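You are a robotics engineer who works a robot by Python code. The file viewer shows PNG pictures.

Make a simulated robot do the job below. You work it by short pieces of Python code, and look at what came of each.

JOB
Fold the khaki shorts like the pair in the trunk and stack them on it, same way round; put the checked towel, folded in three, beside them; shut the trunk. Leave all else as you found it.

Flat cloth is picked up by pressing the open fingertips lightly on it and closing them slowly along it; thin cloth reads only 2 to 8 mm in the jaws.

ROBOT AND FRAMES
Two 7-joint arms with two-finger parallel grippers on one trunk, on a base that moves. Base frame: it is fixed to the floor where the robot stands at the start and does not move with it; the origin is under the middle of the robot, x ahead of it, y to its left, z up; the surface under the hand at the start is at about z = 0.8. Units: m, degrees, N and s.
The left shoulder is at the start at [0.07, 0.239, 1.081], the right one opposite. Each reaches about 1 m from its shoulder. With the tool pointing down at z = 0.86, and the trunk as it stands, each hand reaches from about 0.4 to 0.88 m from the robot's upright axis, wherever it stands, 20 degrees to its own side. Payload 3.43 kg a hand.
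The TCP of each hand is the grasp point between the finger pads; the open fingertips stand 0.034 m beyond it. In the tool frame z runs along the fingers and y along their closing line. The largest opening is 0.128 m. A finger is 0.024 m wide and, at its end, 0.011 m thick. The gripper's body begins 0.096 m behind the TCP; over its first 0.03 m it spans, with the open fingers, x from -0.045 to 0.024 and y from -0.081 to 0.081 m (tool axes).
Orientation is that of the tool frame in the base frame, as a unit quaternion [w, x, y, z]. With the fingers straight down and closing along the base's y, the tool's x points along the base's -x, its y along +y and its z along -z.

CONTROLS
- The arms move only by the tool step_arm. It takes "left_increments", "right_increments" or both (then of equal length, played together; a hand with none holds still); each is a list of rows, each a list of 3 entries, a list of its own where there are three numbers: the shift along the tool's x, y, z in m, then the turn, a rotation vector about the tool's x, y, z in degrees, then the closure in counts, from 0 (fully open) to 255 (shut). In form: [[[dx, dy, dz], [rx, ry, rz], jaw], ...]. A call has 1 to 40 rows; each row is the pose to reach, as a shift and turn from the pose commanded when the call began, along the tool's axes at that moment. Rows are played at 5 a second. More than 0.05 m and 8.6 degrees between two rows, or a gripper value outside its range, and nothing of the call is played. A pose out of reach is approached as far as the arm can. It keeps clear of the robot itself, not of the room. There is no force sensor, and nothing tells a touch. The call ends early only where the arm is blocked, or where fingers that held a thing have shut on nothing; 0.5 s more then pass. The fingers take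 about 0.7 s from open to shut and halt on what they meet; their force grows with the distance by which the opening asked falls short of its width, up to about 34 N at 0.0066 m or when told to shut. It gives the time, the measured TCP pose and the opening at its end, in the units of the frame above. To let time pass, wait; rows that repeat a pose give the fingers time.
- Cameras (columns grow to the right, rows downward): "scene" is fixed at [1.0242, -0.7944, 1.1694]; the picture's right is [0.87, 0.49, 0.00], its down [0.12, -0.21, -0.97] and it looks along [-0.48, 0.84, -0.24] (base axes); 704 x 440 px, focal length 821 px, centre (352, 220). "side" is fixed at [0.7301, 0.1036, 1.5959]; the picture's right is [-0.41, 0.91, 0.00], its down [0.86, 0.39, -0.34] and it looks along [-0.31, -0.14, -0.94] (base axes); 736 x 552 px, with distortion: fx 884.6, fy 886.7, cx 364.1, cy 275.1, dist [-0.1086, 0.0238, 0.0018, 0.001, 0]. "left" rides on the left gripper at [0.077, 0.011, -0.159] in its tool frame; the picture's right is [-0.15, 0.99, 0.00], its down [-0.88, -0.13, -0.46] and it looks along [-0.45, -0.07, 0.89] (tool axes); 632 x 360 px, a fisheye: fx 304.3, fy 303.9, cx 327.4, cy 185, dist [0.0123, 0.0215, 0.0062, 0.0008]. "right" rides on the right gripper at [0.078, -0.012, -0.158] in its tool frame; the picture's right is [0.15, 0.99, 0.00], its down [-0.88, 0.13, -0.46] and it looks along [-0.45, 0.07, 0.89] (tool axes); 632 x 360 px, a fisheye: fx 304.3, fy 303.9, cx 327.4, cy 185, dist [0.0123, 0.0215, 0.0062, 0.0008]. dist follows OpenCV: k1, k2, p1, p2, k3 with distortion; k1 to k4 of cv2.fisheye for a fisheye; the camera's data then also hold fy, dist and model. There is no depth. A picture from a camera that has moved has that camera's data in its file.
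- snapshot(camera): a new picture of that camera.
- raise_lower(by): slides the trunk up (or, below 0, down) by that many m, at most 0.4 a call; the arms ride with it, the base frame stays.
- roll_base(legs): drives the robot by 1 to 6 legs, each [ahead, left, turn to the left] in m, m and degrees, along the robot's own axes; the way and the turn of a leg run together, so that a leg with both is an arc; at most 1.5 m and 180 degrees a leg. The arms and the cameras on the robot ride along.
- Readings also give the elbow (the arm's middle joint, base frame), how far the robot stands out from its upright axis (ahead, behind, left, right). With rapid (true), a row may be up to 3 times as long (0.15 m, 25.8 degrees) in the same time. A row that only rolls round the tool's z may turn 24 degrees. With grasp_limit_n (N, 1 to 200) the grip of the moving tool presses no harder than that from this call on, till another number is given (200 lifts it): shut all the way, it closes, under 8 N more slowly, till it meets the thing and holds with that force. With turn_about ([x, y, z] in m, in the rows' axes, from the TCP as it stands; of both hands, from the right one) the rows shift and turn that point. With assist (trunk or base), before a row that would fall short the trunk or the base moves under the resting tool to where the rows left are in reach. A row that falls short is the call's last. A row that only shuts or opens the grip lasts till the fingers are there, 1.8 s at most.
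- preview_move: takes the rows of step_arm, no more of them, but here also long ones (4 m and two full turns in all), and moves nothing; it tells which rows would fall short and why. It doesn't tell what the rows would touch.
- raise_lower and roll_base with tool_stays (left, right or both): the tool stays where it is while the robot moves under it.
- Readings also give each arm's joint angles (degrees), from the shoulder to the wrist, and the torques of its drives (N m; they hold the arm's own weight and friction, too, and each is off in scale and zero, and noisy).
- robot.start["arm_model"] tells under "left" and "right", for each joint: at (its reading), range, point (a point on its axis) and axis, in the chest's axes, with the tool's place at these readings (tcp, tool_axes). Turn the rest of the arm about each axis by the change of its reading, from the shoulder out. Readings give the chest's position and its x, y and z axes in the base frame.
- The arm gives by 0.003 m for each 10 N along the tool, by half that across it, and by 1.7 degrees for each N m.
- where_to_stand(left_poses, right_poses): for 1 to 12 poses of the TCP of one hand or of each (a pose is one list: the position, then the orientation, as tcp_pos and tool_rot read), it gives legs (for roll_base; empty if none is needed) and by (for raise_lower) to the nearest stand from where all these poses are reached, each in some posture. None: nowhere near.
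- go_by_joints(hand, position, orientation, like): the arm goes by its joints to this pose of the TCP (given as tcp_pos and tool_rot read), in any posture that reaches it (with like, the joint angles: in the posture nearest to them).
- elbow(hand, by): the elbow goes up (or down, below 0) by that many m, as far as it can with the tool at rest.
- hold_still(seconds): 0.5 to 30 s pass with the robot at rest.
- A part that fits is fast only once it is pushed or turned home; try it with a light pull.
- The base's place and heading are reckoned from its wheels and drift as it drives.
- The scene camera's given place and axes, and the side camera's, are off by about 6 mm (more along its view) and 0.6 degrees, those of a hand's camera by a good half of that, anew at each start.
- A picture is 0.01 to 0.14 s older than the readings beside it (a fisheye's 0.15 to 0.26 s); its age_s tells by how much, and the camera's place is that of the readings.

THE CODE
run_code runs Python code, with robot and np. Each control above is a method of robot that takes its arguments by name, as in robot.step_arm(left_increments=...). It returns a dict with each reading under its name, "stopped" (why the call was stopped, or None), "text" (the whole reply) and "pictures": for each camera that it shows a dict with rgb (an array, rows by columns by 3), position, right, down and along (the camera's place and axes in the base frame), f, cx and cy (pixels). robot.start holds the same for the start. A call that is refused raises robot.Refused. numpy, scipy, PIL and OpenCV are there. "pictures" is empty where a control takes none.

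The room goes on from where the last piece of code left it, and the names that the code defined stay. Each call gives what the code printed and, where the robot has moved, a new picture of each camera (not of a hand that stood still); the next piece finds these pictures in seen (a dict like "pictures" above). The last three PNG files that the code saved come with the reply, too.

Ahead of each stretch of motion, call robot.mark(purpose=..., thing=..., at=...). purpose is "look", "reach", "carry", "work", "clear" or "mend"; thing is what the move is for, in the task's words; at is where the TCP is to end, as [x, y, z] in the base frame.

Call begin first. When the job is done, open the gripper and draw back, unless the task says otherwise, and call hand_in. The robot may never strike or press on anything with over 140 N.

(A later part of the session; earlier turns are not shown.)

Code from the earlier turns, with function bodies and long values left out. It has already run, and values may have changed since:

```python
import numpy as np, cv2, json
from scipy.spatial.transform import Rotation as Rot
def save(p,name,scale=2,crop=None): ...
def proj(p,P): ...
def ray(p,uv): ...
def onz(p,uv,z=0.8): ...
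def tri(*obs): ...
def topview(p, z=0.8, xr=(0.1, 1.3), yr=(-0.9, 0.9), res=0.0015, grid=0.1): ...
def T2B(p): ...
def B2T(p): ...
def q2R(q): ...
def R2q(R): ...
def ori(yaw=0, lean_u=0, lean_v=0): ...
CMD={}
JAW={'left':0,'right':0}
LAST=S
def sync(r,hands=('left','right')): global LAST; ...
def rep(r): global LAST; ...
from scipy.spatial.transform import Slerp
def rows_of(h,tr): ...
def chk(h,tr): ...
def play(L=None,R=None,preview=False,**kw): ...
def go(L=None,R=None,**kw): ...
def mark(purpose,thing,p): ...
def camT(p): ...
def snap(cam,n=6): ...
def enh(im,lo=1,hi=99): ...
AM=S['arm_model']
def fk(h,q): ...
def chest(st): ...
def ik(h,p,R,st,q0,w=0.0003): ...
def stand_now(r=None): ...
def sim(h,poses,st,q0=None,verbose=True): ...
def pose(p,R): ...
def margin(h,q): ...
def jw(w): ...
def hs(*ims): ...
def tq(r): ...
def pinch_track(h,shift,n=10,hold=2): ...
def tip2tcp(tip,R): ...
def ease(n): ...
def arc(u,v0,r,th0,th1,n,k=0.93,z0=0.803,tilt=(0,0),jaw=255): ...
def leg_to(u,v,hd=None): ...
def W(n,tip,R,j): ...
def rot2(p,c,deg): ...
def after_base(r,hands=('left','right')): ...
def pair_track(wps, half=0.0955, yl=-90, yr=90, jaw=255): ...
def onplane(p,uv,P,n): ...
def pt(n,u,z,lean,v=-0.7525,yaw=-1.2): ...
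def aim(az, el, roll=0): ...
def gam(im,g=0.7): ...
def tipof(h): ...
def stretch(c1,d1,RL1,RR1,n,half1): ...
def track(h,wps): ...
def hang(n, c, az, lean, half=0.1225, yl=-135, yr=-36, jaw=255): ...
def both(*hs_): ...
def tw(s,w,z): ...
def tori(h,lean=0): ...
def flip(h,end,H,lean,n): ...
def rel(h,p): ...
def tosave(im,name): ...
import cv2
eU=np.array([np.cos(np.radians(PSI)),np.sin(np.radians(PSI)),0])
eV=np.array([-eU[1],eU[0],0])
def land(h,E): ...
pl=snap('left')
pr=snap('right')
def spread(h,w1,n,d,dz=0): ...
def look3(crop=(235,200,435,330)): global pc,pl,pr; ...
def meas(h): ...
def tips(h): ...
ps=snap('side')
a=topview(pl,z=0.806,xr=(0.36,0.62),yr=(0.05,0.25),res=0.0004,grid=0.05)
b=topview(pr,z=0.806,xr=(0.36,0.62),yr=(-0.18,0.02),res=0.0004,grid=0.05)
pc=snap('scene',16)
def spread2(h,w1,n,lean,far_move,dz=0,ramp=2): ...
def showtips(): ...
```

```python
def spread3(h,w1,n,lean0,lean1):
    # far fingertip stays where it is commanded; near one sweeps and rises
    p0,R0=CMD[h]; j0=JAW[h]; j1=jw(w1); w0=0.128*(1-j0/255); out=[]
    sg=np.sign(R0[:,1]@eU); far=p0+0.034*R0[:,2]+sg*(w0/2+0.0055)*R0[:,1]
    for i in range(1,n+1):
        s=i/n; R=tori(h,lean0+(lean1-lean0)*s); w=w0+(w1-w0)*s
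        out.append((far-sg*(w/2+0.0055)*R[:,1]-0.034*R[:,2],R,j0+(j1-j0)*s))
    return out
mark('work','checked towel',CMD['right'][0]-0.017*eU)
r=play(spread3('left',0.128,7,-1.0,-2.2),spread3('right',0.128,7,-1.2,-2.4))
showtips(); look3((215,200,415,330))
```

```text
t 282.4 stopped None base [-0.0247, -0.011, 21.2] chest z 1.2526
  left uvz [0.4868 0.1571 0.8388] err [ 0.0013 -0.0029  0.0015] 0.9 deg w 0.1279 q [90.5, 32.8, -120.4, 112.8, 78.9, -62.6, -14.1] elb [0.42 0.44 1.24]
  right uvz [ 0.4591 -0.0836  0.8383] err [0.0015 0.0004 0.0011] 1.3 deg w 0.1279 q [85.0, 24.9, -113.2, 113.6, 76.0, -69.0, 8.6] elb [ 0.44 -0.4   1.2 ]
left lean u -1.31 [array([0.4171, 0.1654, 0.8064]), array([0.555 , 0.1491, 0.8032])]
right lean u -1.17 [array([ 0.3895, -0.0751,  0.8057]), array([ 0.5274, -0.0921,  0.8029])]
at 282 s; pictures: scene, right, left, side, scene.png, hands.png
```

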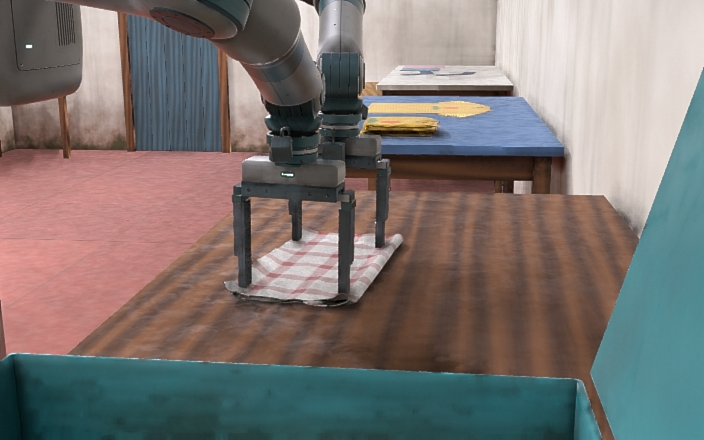

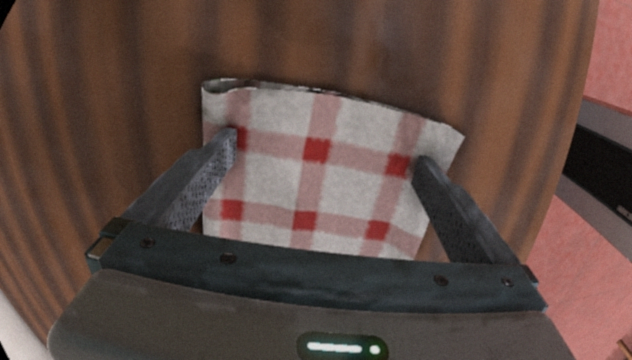

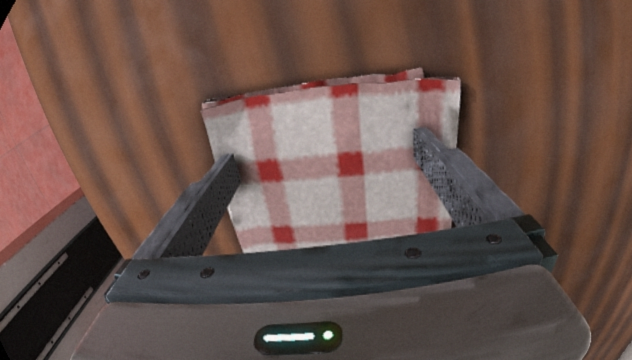

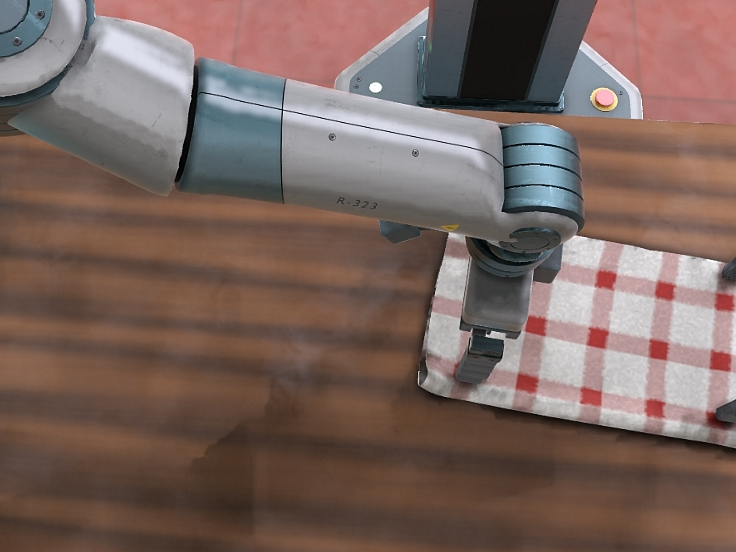

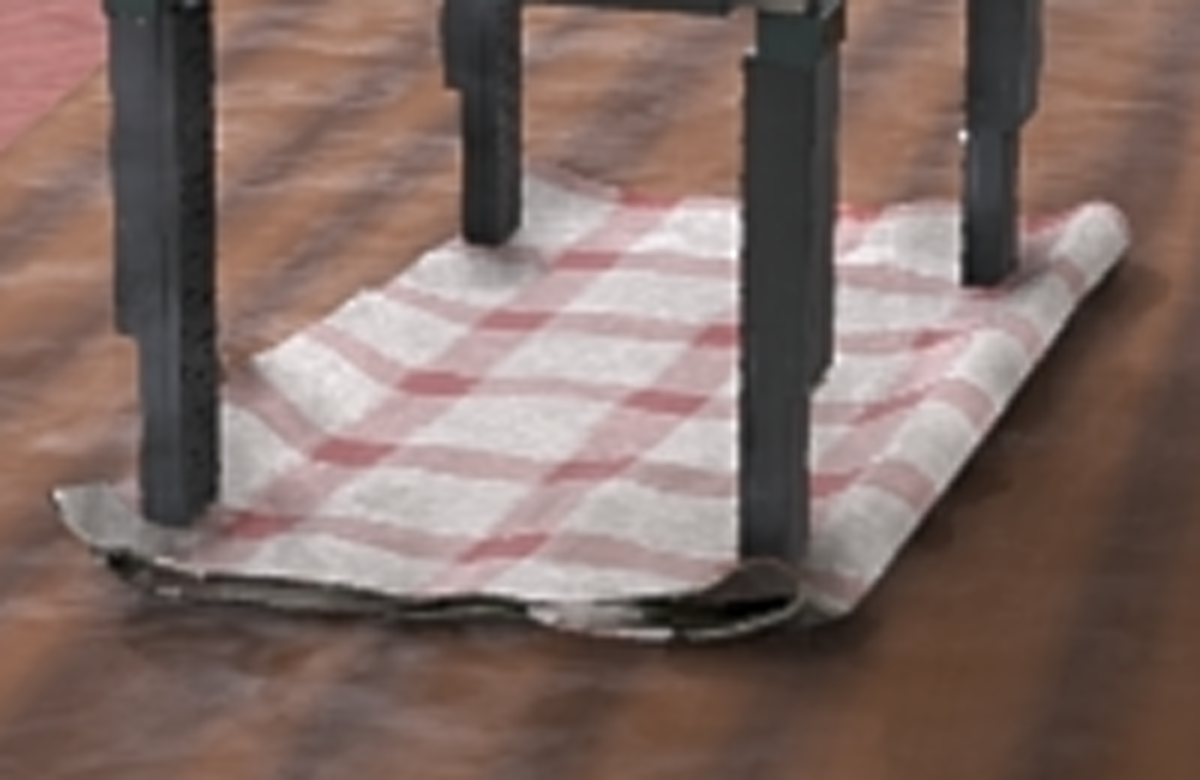

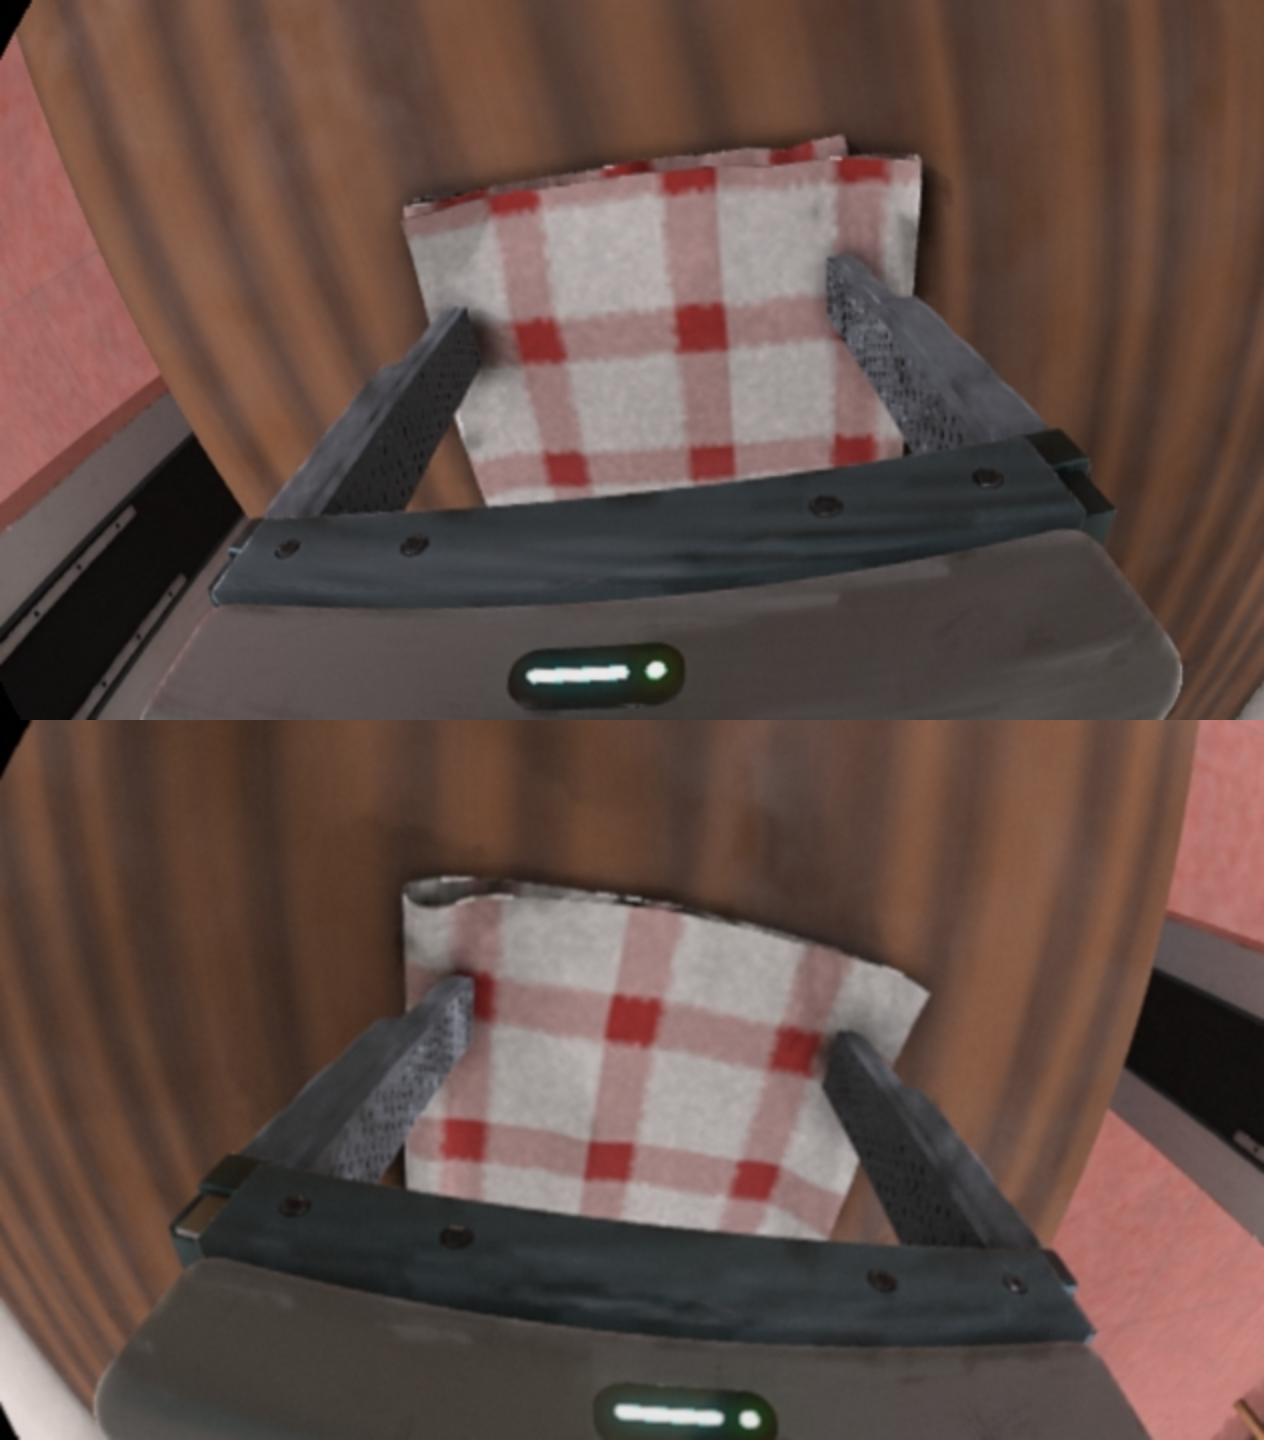

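```python
ps=snap('side')
a=topview(pl,z=0.808,xr=(0.35,0.61),yr=(0.05,0.25),res=0.0004,grid=0.05)
b=topview(pr,z=0.808,xr=(0.35,0.61),yr=(-0.18,0.02),res=0.0004,grid=0.05)
save(hs(enh(a),enh(b)),'top.png',1)
save(topview(ps,z=0.808,xr=(0.34,0.62),yr=(-0.18,0.2),res=0.0004,grid=0.05),'top2.png',1)
for h in ('left','right'):
    m=robot.start['arm_model'][h]; print(h,[j['range'] for j in m['joints']] if 'joints' in m else m.keys())
print(LAST["left joints allow a turn about the tool's z of"],LAST["right joints allow a turn about the tool's z of"],LAST['stands out'],LAST['trunk travel left (down, up)'])
print(stand_now())
```

```text
left dict_keys(['at', 'range', 'point', 'axis', 'slides', 'tcp', 'tool_axes'])
right dict_keys(['at', 'range', 'point', 'axis', 'slides', 'tcp', 'tool_axes'])
[160.0, -190.0] [170.0, -180.0] [0.6, 0.3, 0.53, 0.47] [-0.733, 0.207]
(np.float64(-0.021744462773207313), np.float64(-0.00027989052252869894), -0.5, np.float64(1.2526))
at 282 s; pictures: top.png, top2.png
```

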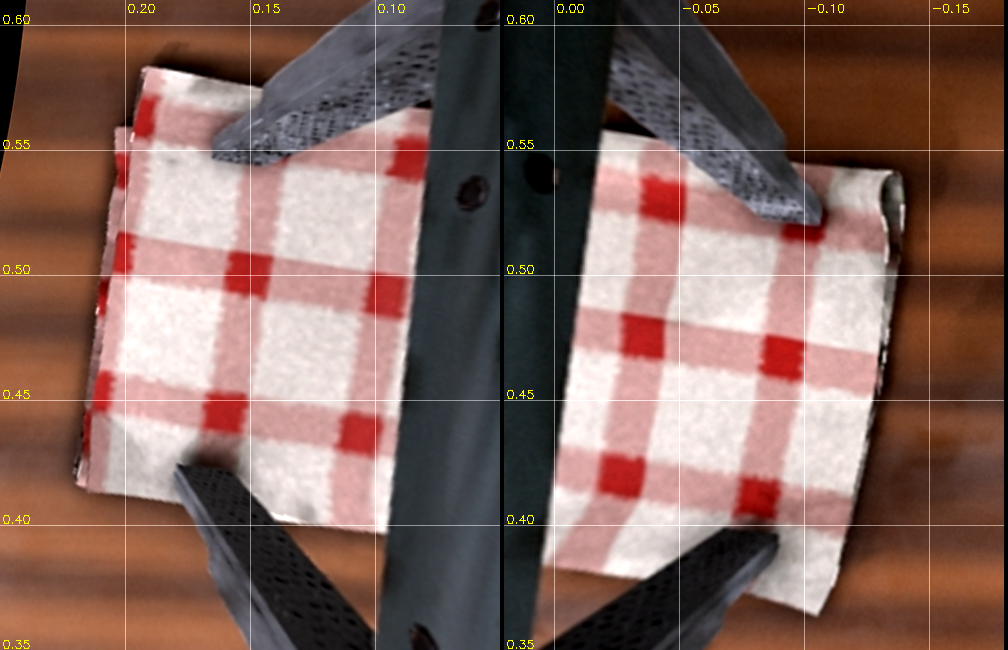

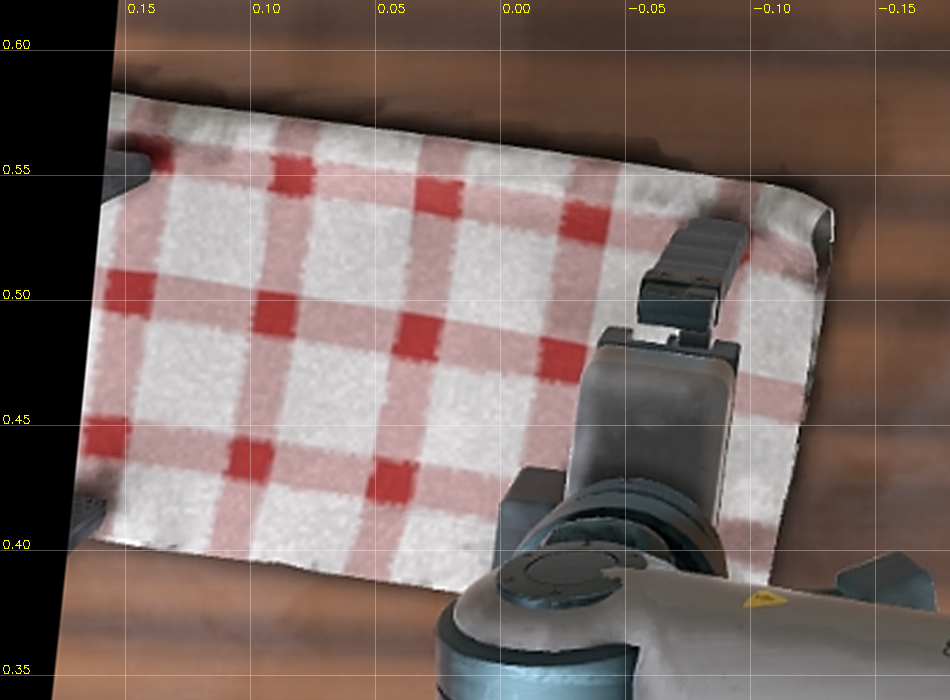

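```python
print(AM['left']['range']); print(AM['right']['range'])
def pp(c,yaw,lean,half=0.1):
    # tip centre c; pair yaw; lean: fingers toward the long leg (+) or the short leg (-)
    Z=Rot.from_euler('z',yaw,degrees=True).as_matrix(); c=np.array(c,float)
    RL=Z@ori(-90,lean); RR=Z@ori(90,lean)
    return (tip2tcp(c+Z@[0,half,0],RL),RL),(tip2tcp(c-Z@[0,half,0],RR),RR)
def segd(a0,a1,b0,b1):
    s=np.linspace(0,1,25)[:,None]; A=a0+(a1-a0)*s; B=b0+(b1-b0)*s
    return np.min(np.linalg.norm(A[:,None]-B[None],axis=2))
for st in [(-0.03,-0.80,-20,1.30),(-0.03,-0.85,-25,1.30),(0.0,-0.72,-35,1.30),(-0.03,-0.95,-10,1.30),(0.0,-0.65,-45,1.30)]:
    print(st)
    seq=[((0.535,-1.165,1.04),-90,0),((0.535,-1.165,0.89),-90,0),((0.535,-1.075,0.83),-90,-25),((0.535,-1.075,0.805),-90,0)]
    P=[pp(*s) for s in seq]
    # start from the pick-up posture, turn there first
    s0=stand_now(); pre=[]
    rel=-90-st[2]
    qs={}
    for k,h in enumerate(('left','right')):
        o=sim(h,[pp((0.47,0.04,1.04),y,0)[k] for y in np.linspace(-8,rel,5)],(s0[0],s0[1],s0[2],st[3]),verbose=False)
        qs[h]=sim(h,[p[k] for p in P],st,q0=o[-1][0],verbose=True)
    for a,b in zip(qs['left'],qs['right']):
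        print('  forearm gap %.3f'%segd(a[2][3],a[2][5],b[2][3],b[2][5]))
```

```text
[[-66.0, 170.0], [-23.0, 147.0], [-147.0, 147.0], [2.0, 144.0], [-164.0, 164.0], [-115.0, 115.0], [-172.0, 172.0]]
[[-66.0, 170.0], [-23.0, 147.0], [-147.0, 147.0], [2.0, 144.0], [-164.0, 164.0], [-115.0, 115.0], [-172.0, 172.0]]
(-0.03, -0.8, -20, 1.3)
left [ 0.635 -1.165  1.074] err 0.003 [  92.  -22. -102.   13.  103.  -89. -125.] elb [ 0.41 -0.91  1.31] wr [ 0.63 -1.16  1.31]
left [ 0.635 -1.165  0.924] err 0.012 [  79.  -22. -100.   11.   94.  -78. -126.] elb [ 0.4  -0.91  1.22] wr [ 0.62 -1.15  1.16]
left [ 0.635 -1.089  0.861] err 0.041 [  72.  -22.  -95.   12.   71.  -90. -123.] elb [ 0.39 -0.9   1.18] wr [ 0.6  -1.15  1.09]
left [ 0.635 -1.075  0.839] err 0.019 [  71.  -20.  -87.    3.   79.  -75. -136.] elb [ 0.4  -0.89  1.18] wr [ 0.65 -1.09  1.07]
right [ 0.435 -1.165  1.074] err 0.000 [ 102.   38. -106.  110.   97.  -79.   49.] elb [ 0.19 -1.39  1.37] wr [ 0.44 -1.16  1.31]
right [ 0.435 -1.165  0.924] err 0.000 [  89.   36. -112.  106.   83.  -69.   51.] elb [ 0.21 -1.39  1.28] wr [ 0.44 -1.16  1.16]
right [ 0.435 -1.089  0.861] err 0.000 [  75.   38. -104.   98.   96.  -53.   34.] elb [ 0.19 -1.39  1.2 ] wr [ 0.44 -1.19  1.07]
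right [ 0.435 -1.075  0.839] err 0.000 [  79.   26. -111.  102.   74.  -67.   62.] elb [ 0.26 -1.33  1.21] wr [ 0.44 -1.08  1.08]
  forearm gap 0.151
  forearm gap 0.151
  forearm gap 0.157
  forearm gap 0.133
(-0.03, -0.85, -25, 1.3)
left [ 0.635 -1.165  1.074] err 0.000 [  96.    3. -103.   54.  103.  -83. -106.] elb [ 0.51 -0.85  1.34] wr [ 0.63 -1.16  1.31]
left [ 0.635 -1.165  0.924] err 0.000 [  84.    0. -107.   48.   98.  -74. -108.] elb [ 0.5  -0.87  1.25] wr [ 0.64 -1.16  1.16]
left [ 0.635 -1.089  0.861] err 0.000 [  76.  -12. -116.   21.   94.  -91. -120.] elb [ 0.44 -0.94  1.19] wr [ 0.63 -1.19  1.07]
left [ 0.635 -1.075  0.839] err 0.000 [  78.   12. -108.   62.   89.  -67. -103.] elb [ 0.53 -0.78  1.21] wr [ 0.64 -1.08  1.07]
right [ 0.435 -1.165  1.074] err 0.000 [ 101.   27. -104.  107.   97.  -79.   53.] elb [ 0.21 -1.41  1.37] wr [ 0.44 -1.16  1.31]
right [ 0.435 -1.165  0.924] err 0.000 [  89.   25. -111.  103.   84.  -70.   55.] elb [ 0.23 -1.4   1.28] wr [ 0.44 -1.16  1.16]
right [ 0.435 -1.089  0.861] err 0.000 [  74.   27. -103.   96.   93.  -54.   39.] elb [ 0.2  -1.41  1.19] wr [ 0.44 -1.19  1.07]
right [ 0.435 -1.075  0.839] err 0.000 [  79.   14. -112.   98.   75.  -68.   64.] elb [ 0.27 -1.34  1.21] wr [ 0.44 -1.07  1.08]
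  forearm gap 0.187
  forearm gap 0.184
  forearm gap 0.163
  forearm gap 0.190
(0.0, -0.72, -35, 1.3)
left [ 0.635 -1.165  1.074] err 0.000 [  94.   -3. -103.   36.  104.  -86. -107.] elb [ 0.51 -0.85  1.33] wr [ 0.63 -1.16  1.31]
left [ 0.635 -1.165  0.924] err 0.000 [  82.   -8. -106.   24.  100.  -77. -113.] elb [ 0.48 -0.87  1.23] wr [ 0.63 -1.16  1.16]
left [ 0.635 -1.089  0.861] err 0.026 [  74.  -15. -113.   10.   94.  -91. -118.] elb [ 0.43 -0.9   1.18] wr [ 0.62 -1.16  1.08]
left [ 0.635 -1.075  0.839] err 0.041 [  72.  -12. -106.    3.  101.  -76. -129.] elb [ 0.44 -0.88  1.16] wr [ 0.67 -1.11  1.06]
right [ 0.435 -1.165  1.074] err 0.000 [ 100.   28. -104.   97.   98.  -80.   33.] elb [ 0.14 -1.32  1.36] wr [ 0.44 -1.16  1.31]
right [ 0.435 -1.165  0.924] err 0.000 [  88.   26. -109.   93.   87.  -70.   33.] elb [ 0.15 -1.31  1.28] wr [ 0.44 -1.16  1.16]
right [ 0.435 -1.089  0.861] err 0.000 [  74.   26. -100.   85.  102.  -63.   17.] elb [ 0.14 -1.3   1.19] wr [ 0.44 -1.19  1.07]
right [ 0.435 -1.075  0.839] err 0.000 [  78.   18. -109.   93.   77.  -69.   44.] elb [ 0.19 -1.27  1.2 ] wr [ 0.44 -1.08  1.08]
  forearm gap 0.185
  forearm gap 0.177
  forearm gap 0.166
  forearm gap 0.146
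(-0.03, -0.95, -10, 1.3)
left [ 0.635 -1.165  1.074] err 0.000 [  96.   -5. -102.   55.  103.  -83. -112.] elb [ 0.48 -0.87  1.34] wr [ 0.63 -1.16  1.31]
left [ 0.635 -1.165  0.924] err 0.000 [  84.   -7. -107.   49.   97.  -74. -114.] elb [ 0.47 -0.88  1.25] wr [ 0.64 -1.16  1.16]
left [ 0.635 -1.089  0.861] err 0.000 [  76.  -18. -118.   26.   91.  -89. -123.] elb [ 0.43 -0.95  1.19] wr [ 0.63 -1.19  1.07]
left [ 0.635 -1.075  0.839] err 0.000 [  78.    4. -109.   60.   90.  -67. -112.] elb [ 0.49 -0.8   1.21] wr [ 0.64 -1.08  1.07]
right [ 0.435 -1.165  1.074] err 0.000 [ 104.   34. -106.  120.   96.  -77.   74.] elb [ 0.31 -1.47  1.38] wr [ 0.44 -1.16  1.31]
right [ 0.435 -1.165  0.924] err 0.000 [  90.   32. -114.  116.   79.  -69.   77.] elb [ 0.33 -1.46  1.29] wr [ 0.44 -1.16  1.16]
right [ 0.435 -1.089  0.861] err 0.000 [  76.   35. -109.  110.   80.  -46.   65.] elb [ 0.31 -1.47  1.2 ] wr [ 0.44 -1.19  1.07]
right [ 0.435 -1.075  0.839] err 0.000 [  80.   19. -115.  107.   72.  -66.   85.] elb [ 0.38 -1.38  1.22] wr [ 0.44 -1.07  1.08]
  forearm gap 0.178
  forearm gap 0.175
  forearm gap 0.157
  forearm gap 0.180
(0.0, -0.65, -45, 1.3)
left [ 0.635 -1.165  1.074] err 0.001 [  93.   -2. -104.   23.  104.  -88. -111.] elb [ 0.49 -0.86  1.32] wr [ 0.63 -1.16  1.31]
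left [ 0.635 -1.165  0.924] err 0.007 [  80.   -7. -105.   10.  102.  -78. -118.] elb [ 0.45 -0.88  1.22] wr [ 0.63 -1.16  1.16]
left [ 0.635 -1.089  0.861] err 0.038 [  75.   -8. -111.   10.   95.  -90. -116.] elb [ 0.44 -0.88  1.18] wr [ 0.61 -1.15  1.09]
left [ 0.635 -1.075  0.839] err 0.032 [  72.   -6. -104.    3.  102.  -76. -126.] elb [ 0.45 -0.86  1.17] wr [ 0.66 -1.11  1.07]
right [ 0.435 -1.165  1.074] err 0.000 [  97.   17. -102.   79.   99.  -82.   16.] elb [ 0.1  -1.23  1.35] wr [ 0.44 -1.16  1.31]
right [ 0.435 -1.165  0.924] err 0.000 [  86.   15. -107.   75.   91.  -72.   16.] elb [ 0.12 -1.22  1.26] wr [ 0.44 -1.17  1.16]
right [ 0.435 -1.089  0.861] err 0.000 [ 73.  14. -97.  64. 106. -72.   0.] elb [ 0.11 -1.2   1.18] wr [ 0.44 -1.19  1.07]
right [ 0.435 -1.075  0.839] err 0.000 [  77.   10. -107.   78.   81.  -69.   27.] elb [ 0.14 -1.19  1.2 ] wr [ 0.44 -1.08  1.08]
  forearm gap 0.179
  forearm gap 0.168
  forearm gap 0.171
  forearm gap 0.153
at 282 s; pictures: none, as the robot has not moved
```

```python
PSI=-7.5
eU=np.array([np.cos(np.radians(PSI)),np.sin(np.radians(PSI)),0]); eV=np.array([-eU[1],eU[0],0])
G=np.array([0.448,0.045,0]); HALF=0.1
def regrip(h,s,zc):
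    p0=CMD[h][0]; p=G+s*HALF*eV; R=tori(h,0.3)
    return [(3,p0+[0,0,0.022],None,None),(4,p+[0,0,0.860],R,jw(0.064)),(2,p+[0,0,0.845],R,jw(0.064)),(3,p+[0,0,zc],R,jw(0.064))]
L=regrip('left',1,0.8338); Rr=regrip('right',-1,0.8332)
mark('reach','checked towel',G-HALF*eV+[0,0,0.8332])
r=go(L,Rr); showtips(); look3((215,200,415,330))
```

```text
t 285.0 stopped None base [-0.0247, -0.011, 21.2] chest z 1.2534
  left uvz [0.4621 0.1418 0.837 ] err [ 0.001  -0.0023  0.0032] 0.4 deg w 0.0636 q [90.1, 31.5, -121.2, 117.5, 73.7, -62.6, -6.8] elb [0.43 0.44 1.24]
  right uvz [ 0.4347 -0.0534  0.8363] err [-0.0003  0.0007  0.0031] 0.2 deg w 0.0632 q [84.0, 20.8, -113.3, 116.1, 72.5, -70.4, 16.8] elb [ 0.45 -0.37  1.2 ]
left lean u 0.48 [array([0.4253, 0.1464, 0.8027]), array([0.4994, 0.1371, 0.8033])]
right lean u 0.3 [array([ 0.398 , -0.0487,  0.8021]), array([ 0.4716, -0.0584,  0.8025])]
at 285 s; pictures: scene, right, left, side, scene.png, hands.png
```

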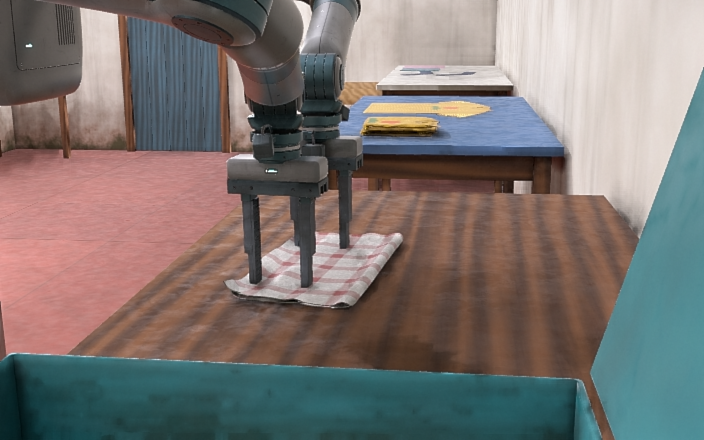

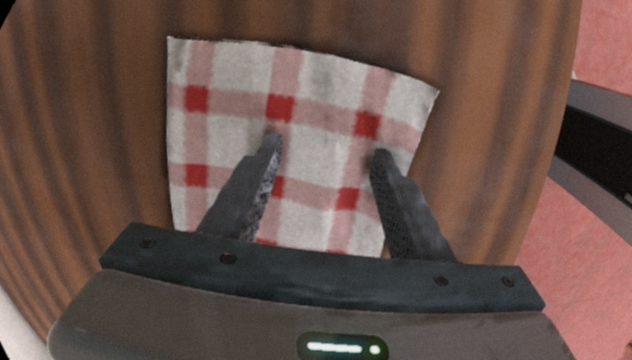

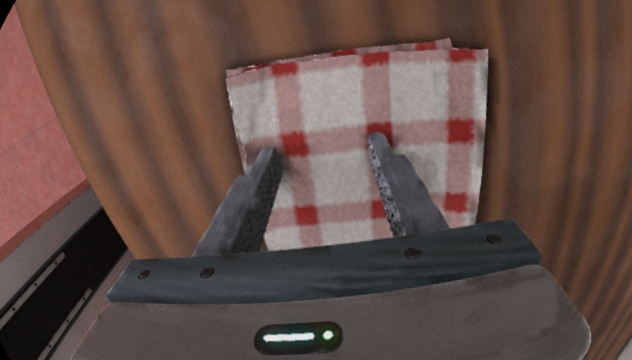

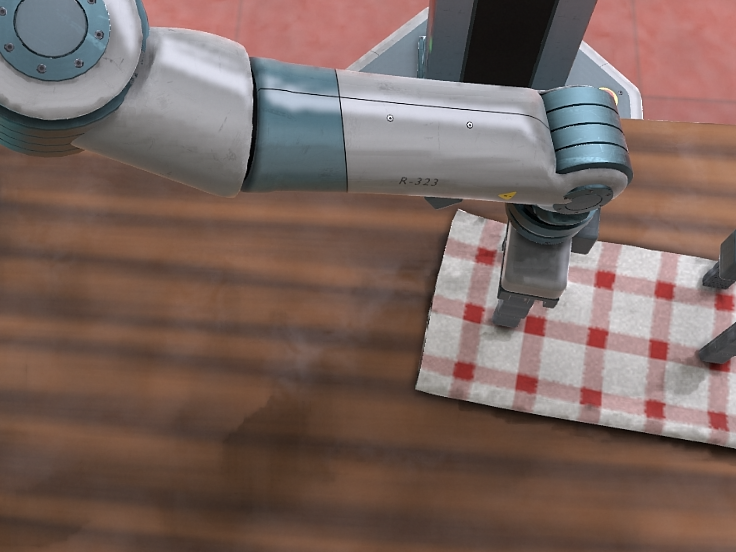

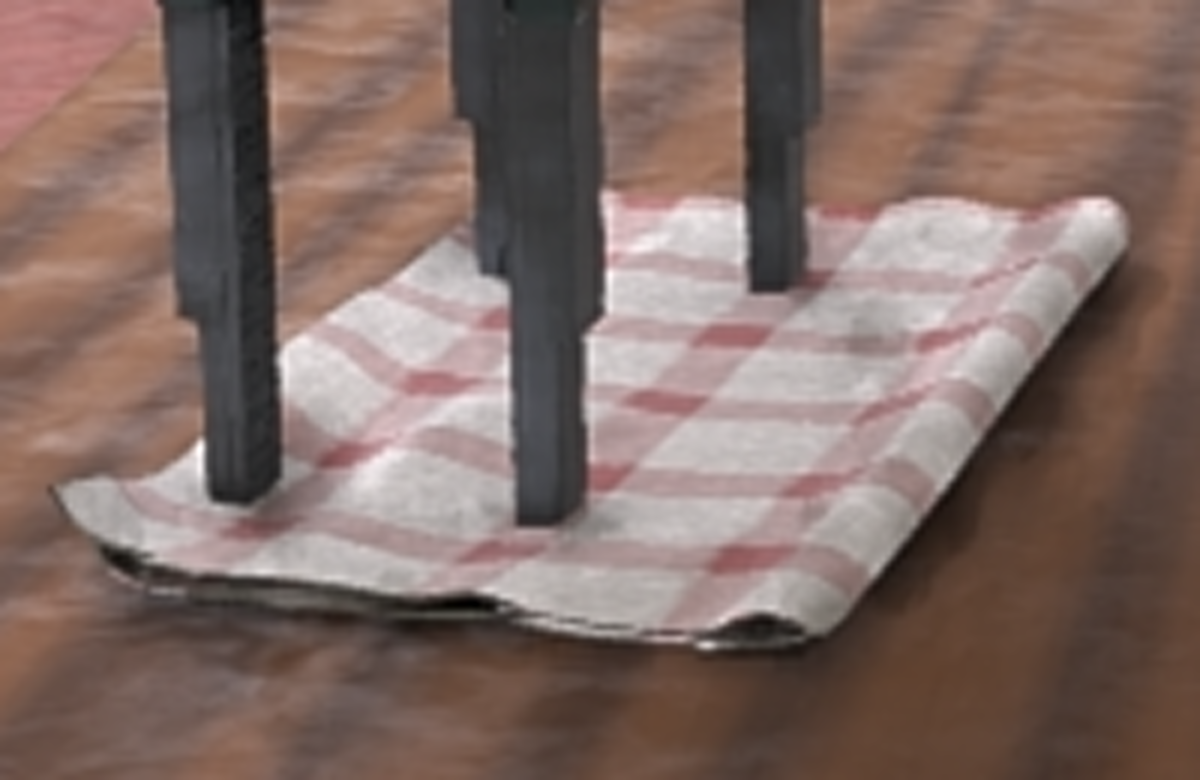

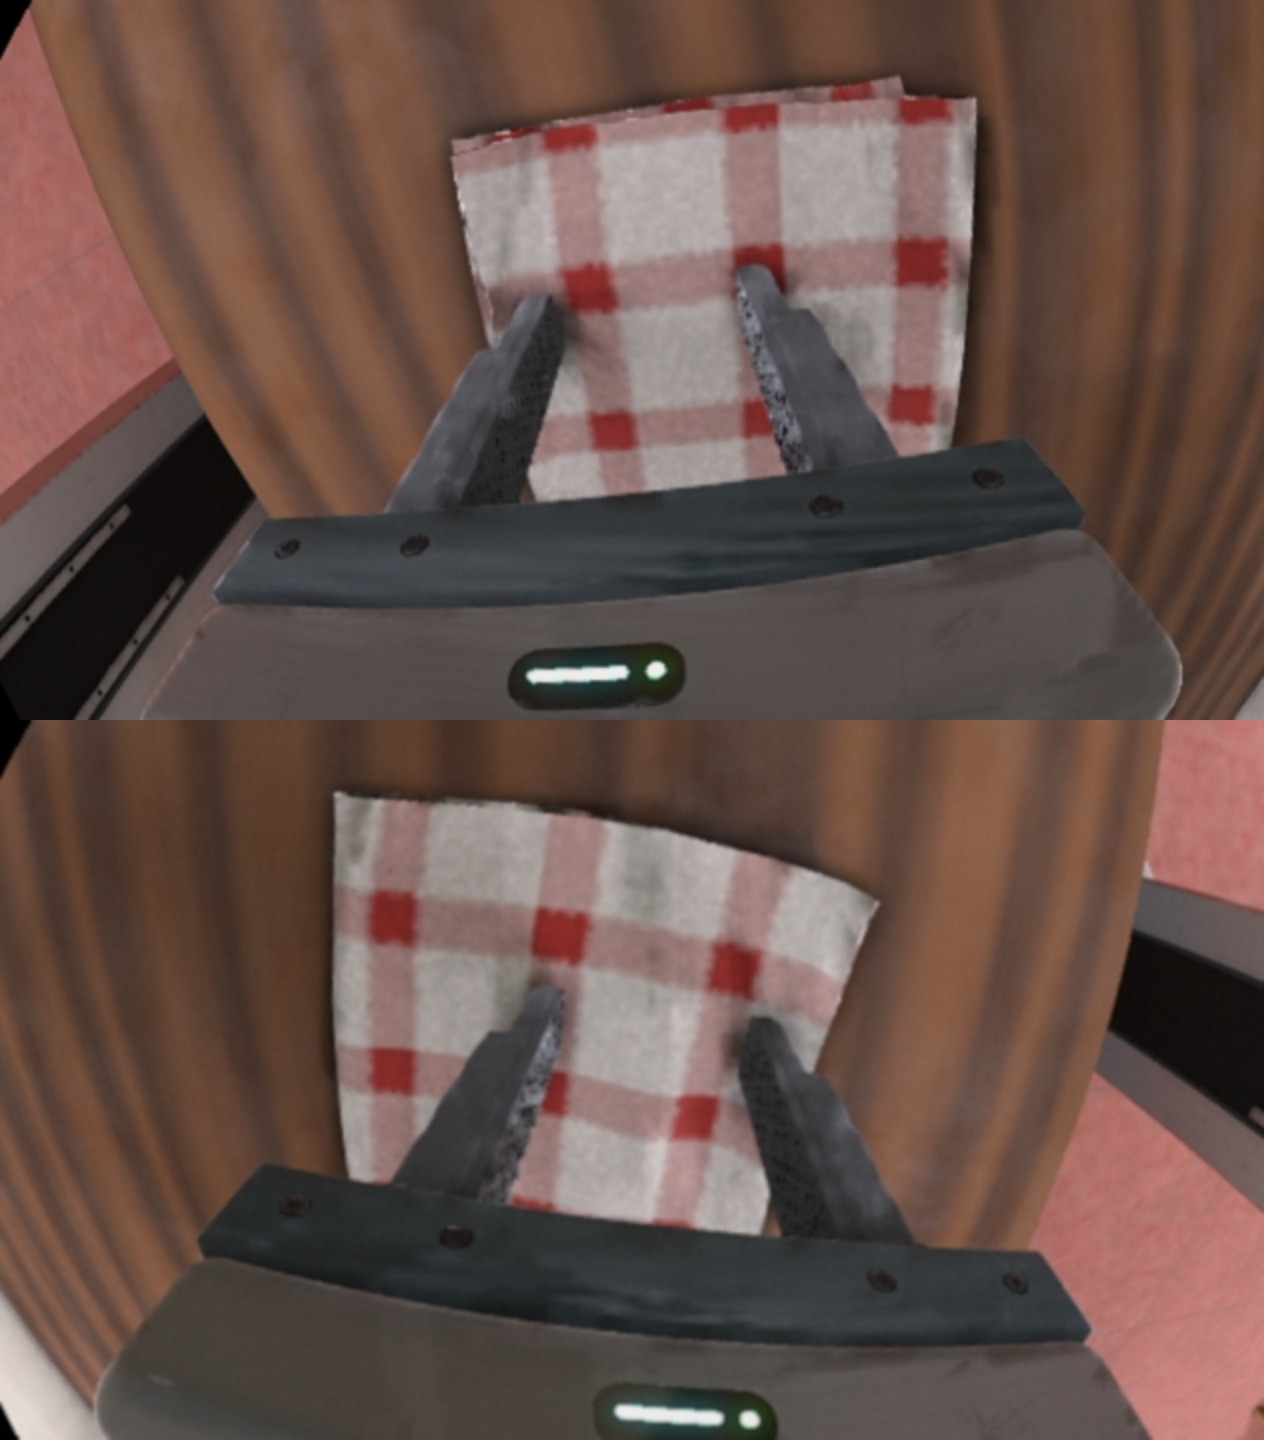

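```python
mark('reach','checked towel',CMD['right'][0]+0.024*eU)
r=play(pinch_track('left',0.024*eU,n=13),pinch_track('right',0.024*eU,n=13))
showtips(); look3((215,200,415,330))
```

```text
t 292.9 stopped None base [-0.0247, -0.011, 21.2] chest z 1.253
  left uvz [0.4843 0.138  0.837 ] err [-0.0006 -0.003   0.0032] 0.4 deg w 0.0051 q [90.0, 30.7, -120.3, 113.2, 76.7, -62.0, -11.3] elb [0.43 0.43 1.24]
  right uvz [ 0.4572 -0.0556  0.8366] err [-0.0016  0.0017  0.0034] 0.2 deg w 0.0101 q [84.2, 21.4, -112.7, 112.6, 74.2, -69.4, 12.4] elb [ 0.45 -0.37  1.2 ]
left lean u 0.28 [array([0.4764, 0.1388, 0.803 ]), array([0.4924, 0.1368, 0.803 ])]
right lean u 0.27 [array([ 0.4469, -0.0541,  0.8026]), array([ 0.4678, -0.0568,  0.8027])]
at 293 s; pictures: scene, right, left, side, scene.png, hands.png
```

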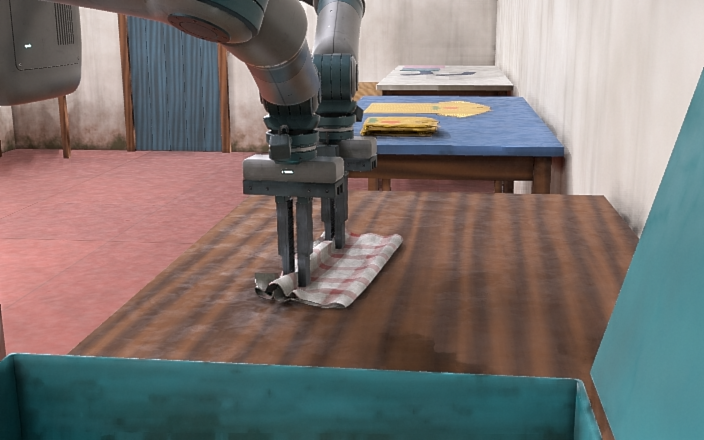

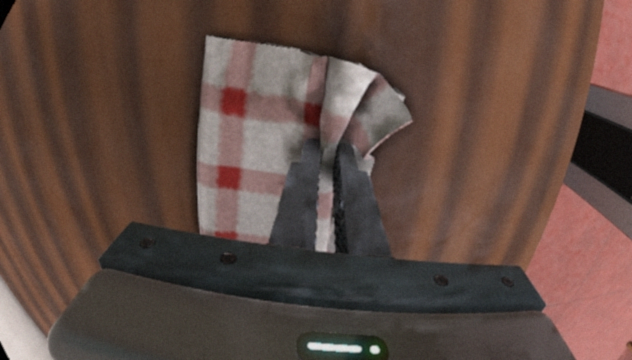

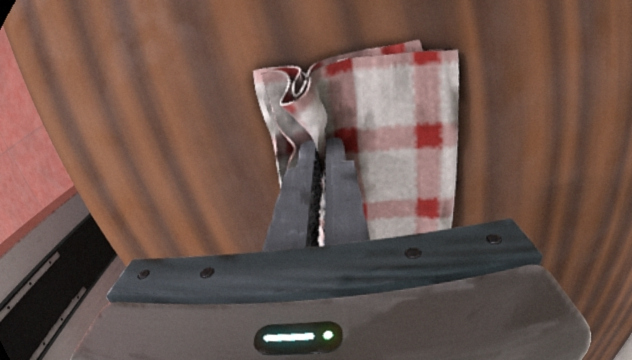

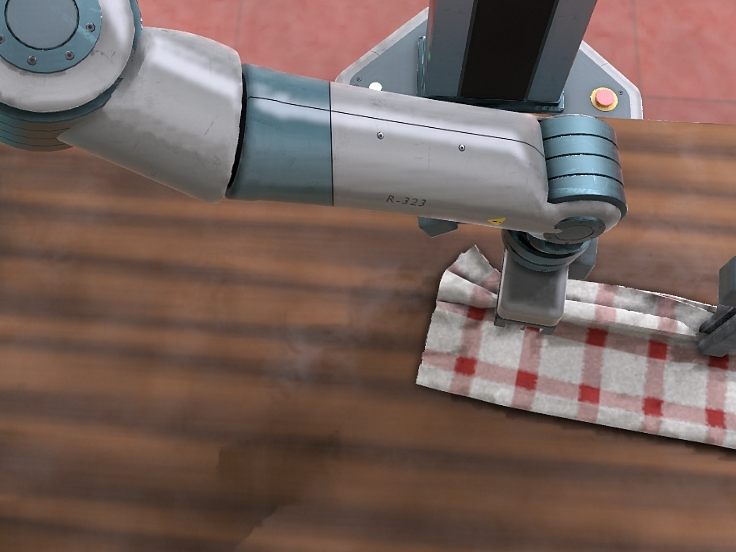

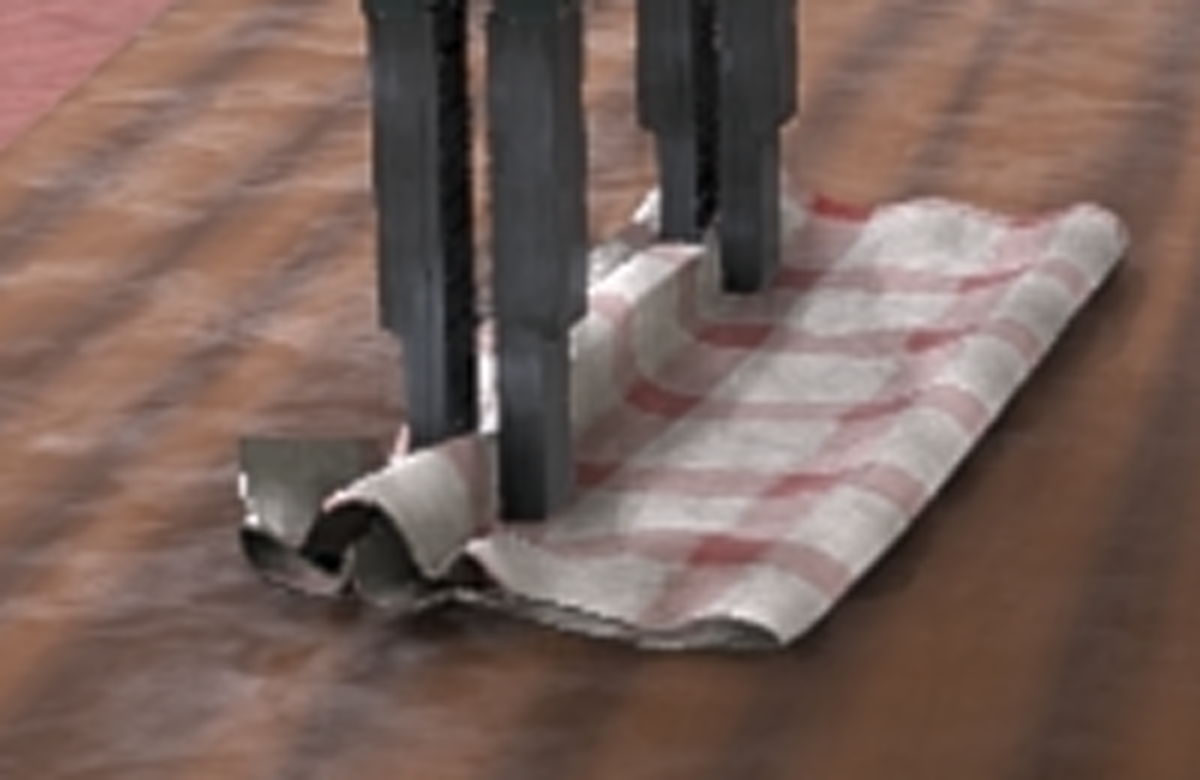

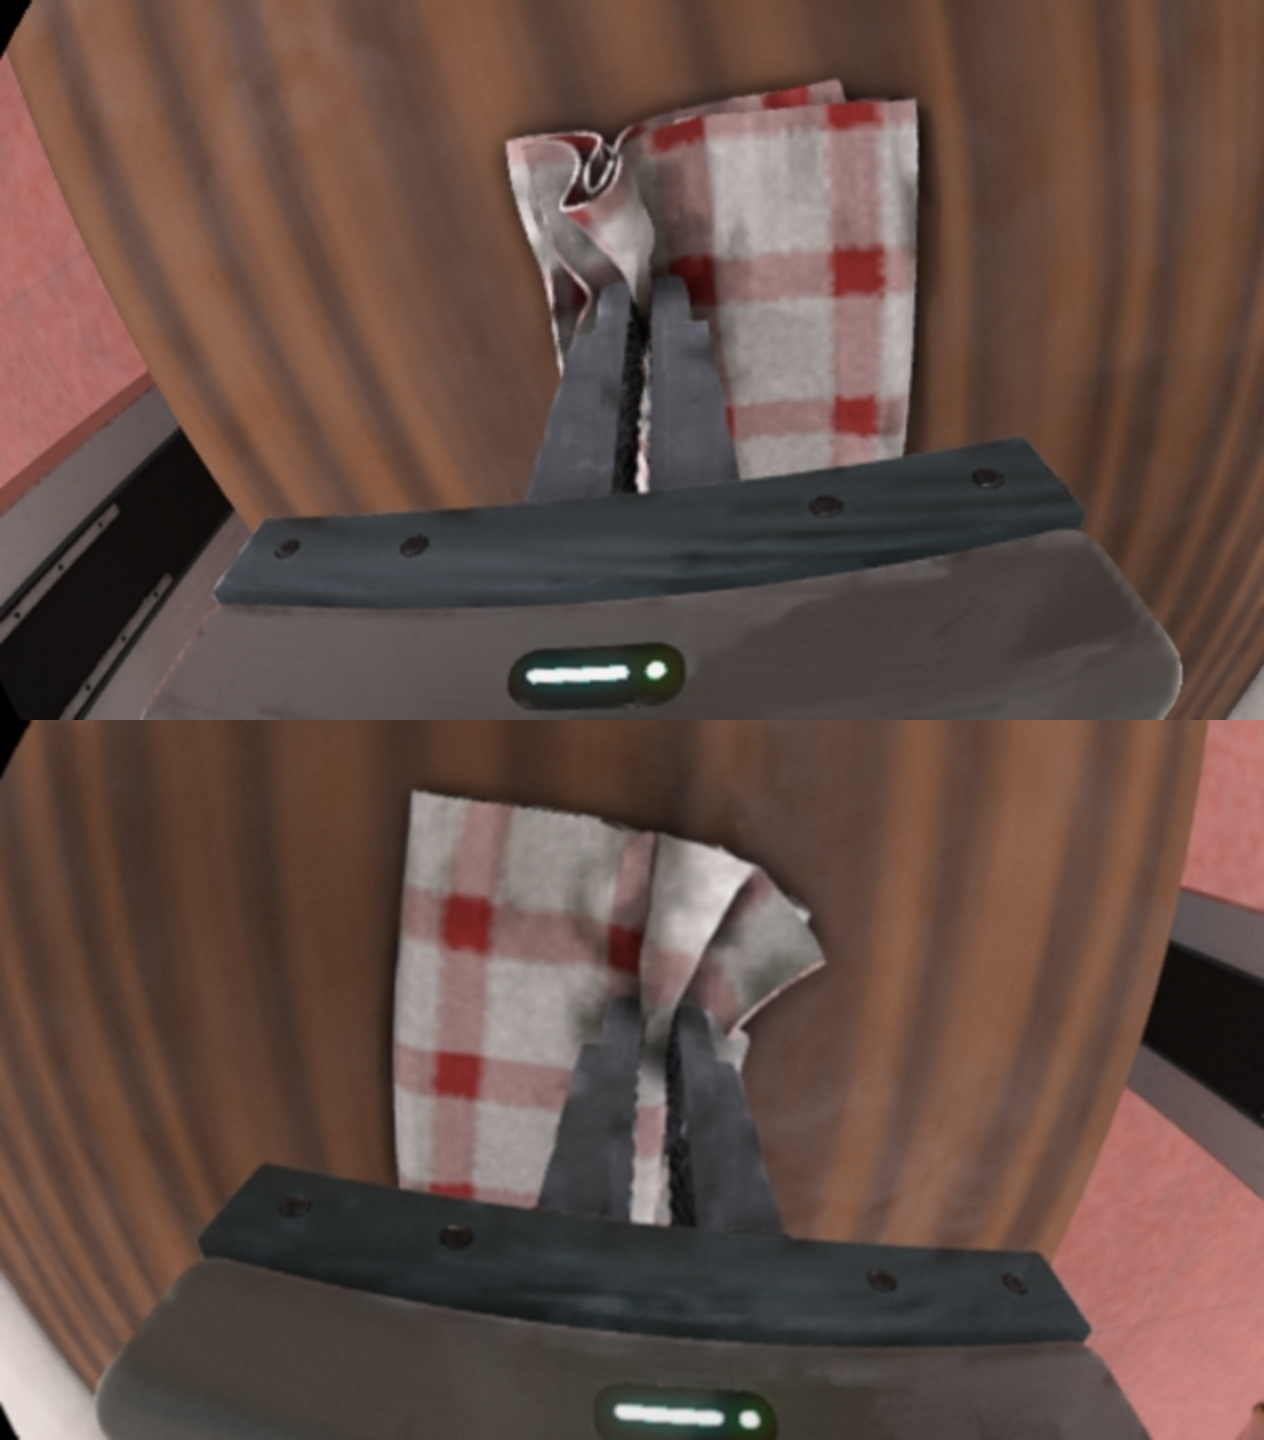

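```python
def pairW(wps,half=HALF,jaw=255):
    L=[];R=[]
    for n,c,yaw,lean in wps:
        (pl_,Rl_),(pr_,Rr_)=pp(c,yaw,lean,half)
        L.append((n,pl_,Rl_,jaw)); R.append((n,pr_,Rr_,jaw))
    return L,R
c0=(tipof('left')+tipof('right'))/2; print(c0,np.linalg.norm(tipof('left')-tipof('right')))
HALF=0.099
L,Rr=pairW([(4,c0+0.008*eU+[0,0,0.04],PSI,0),(4,c0+0.035*eU+[0,0,0.11],PSI,0),(9,(0.505,0.01,1.06),-35,0)],HALF)
r=go(L,Rr,preview=True)
if 'every row' in r['text']:
    mark('carry','checked towel',Rr[-1][1])
    r=go(L,Rr); look3((200,20,480,300))
    save(pc,'scene.png',4,(200,0,480,260))
```

```text
[0.472  0.0418 0.7995] 0.20000089999797505
{'left': (np.float64(0.0216), np.float64(3.1)), 'right': (np.float64(0.021), np.float64(3.1))} 17
every row is in reach
t 296.9 stopped None base [-0.0247, -0.011, 21.2] chest z 1.2529
  left uvz [0.5608 0.0889 1.0952] err [-0.001  -0.0022  0.0012] 0.6 deg w 0.0047 q [110.0, 26.3, -105.5, 102.0, 106.0, -80.0, -52.4] elb [0.42 0.4  1.38]
  right uvz [ 0.4471 -0.0708  1.0931] err [-0.0011  0.0003 -0.0009] 0.3 deg w 0.0043 q [108.2, 26.8, -98.5, 121.3, 103.3, -81.5, 37.0] elb [ 0.42 -0.41  1.37]
at 297 s; pictures: scene, right, left, side, hands.png, scene.png
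```

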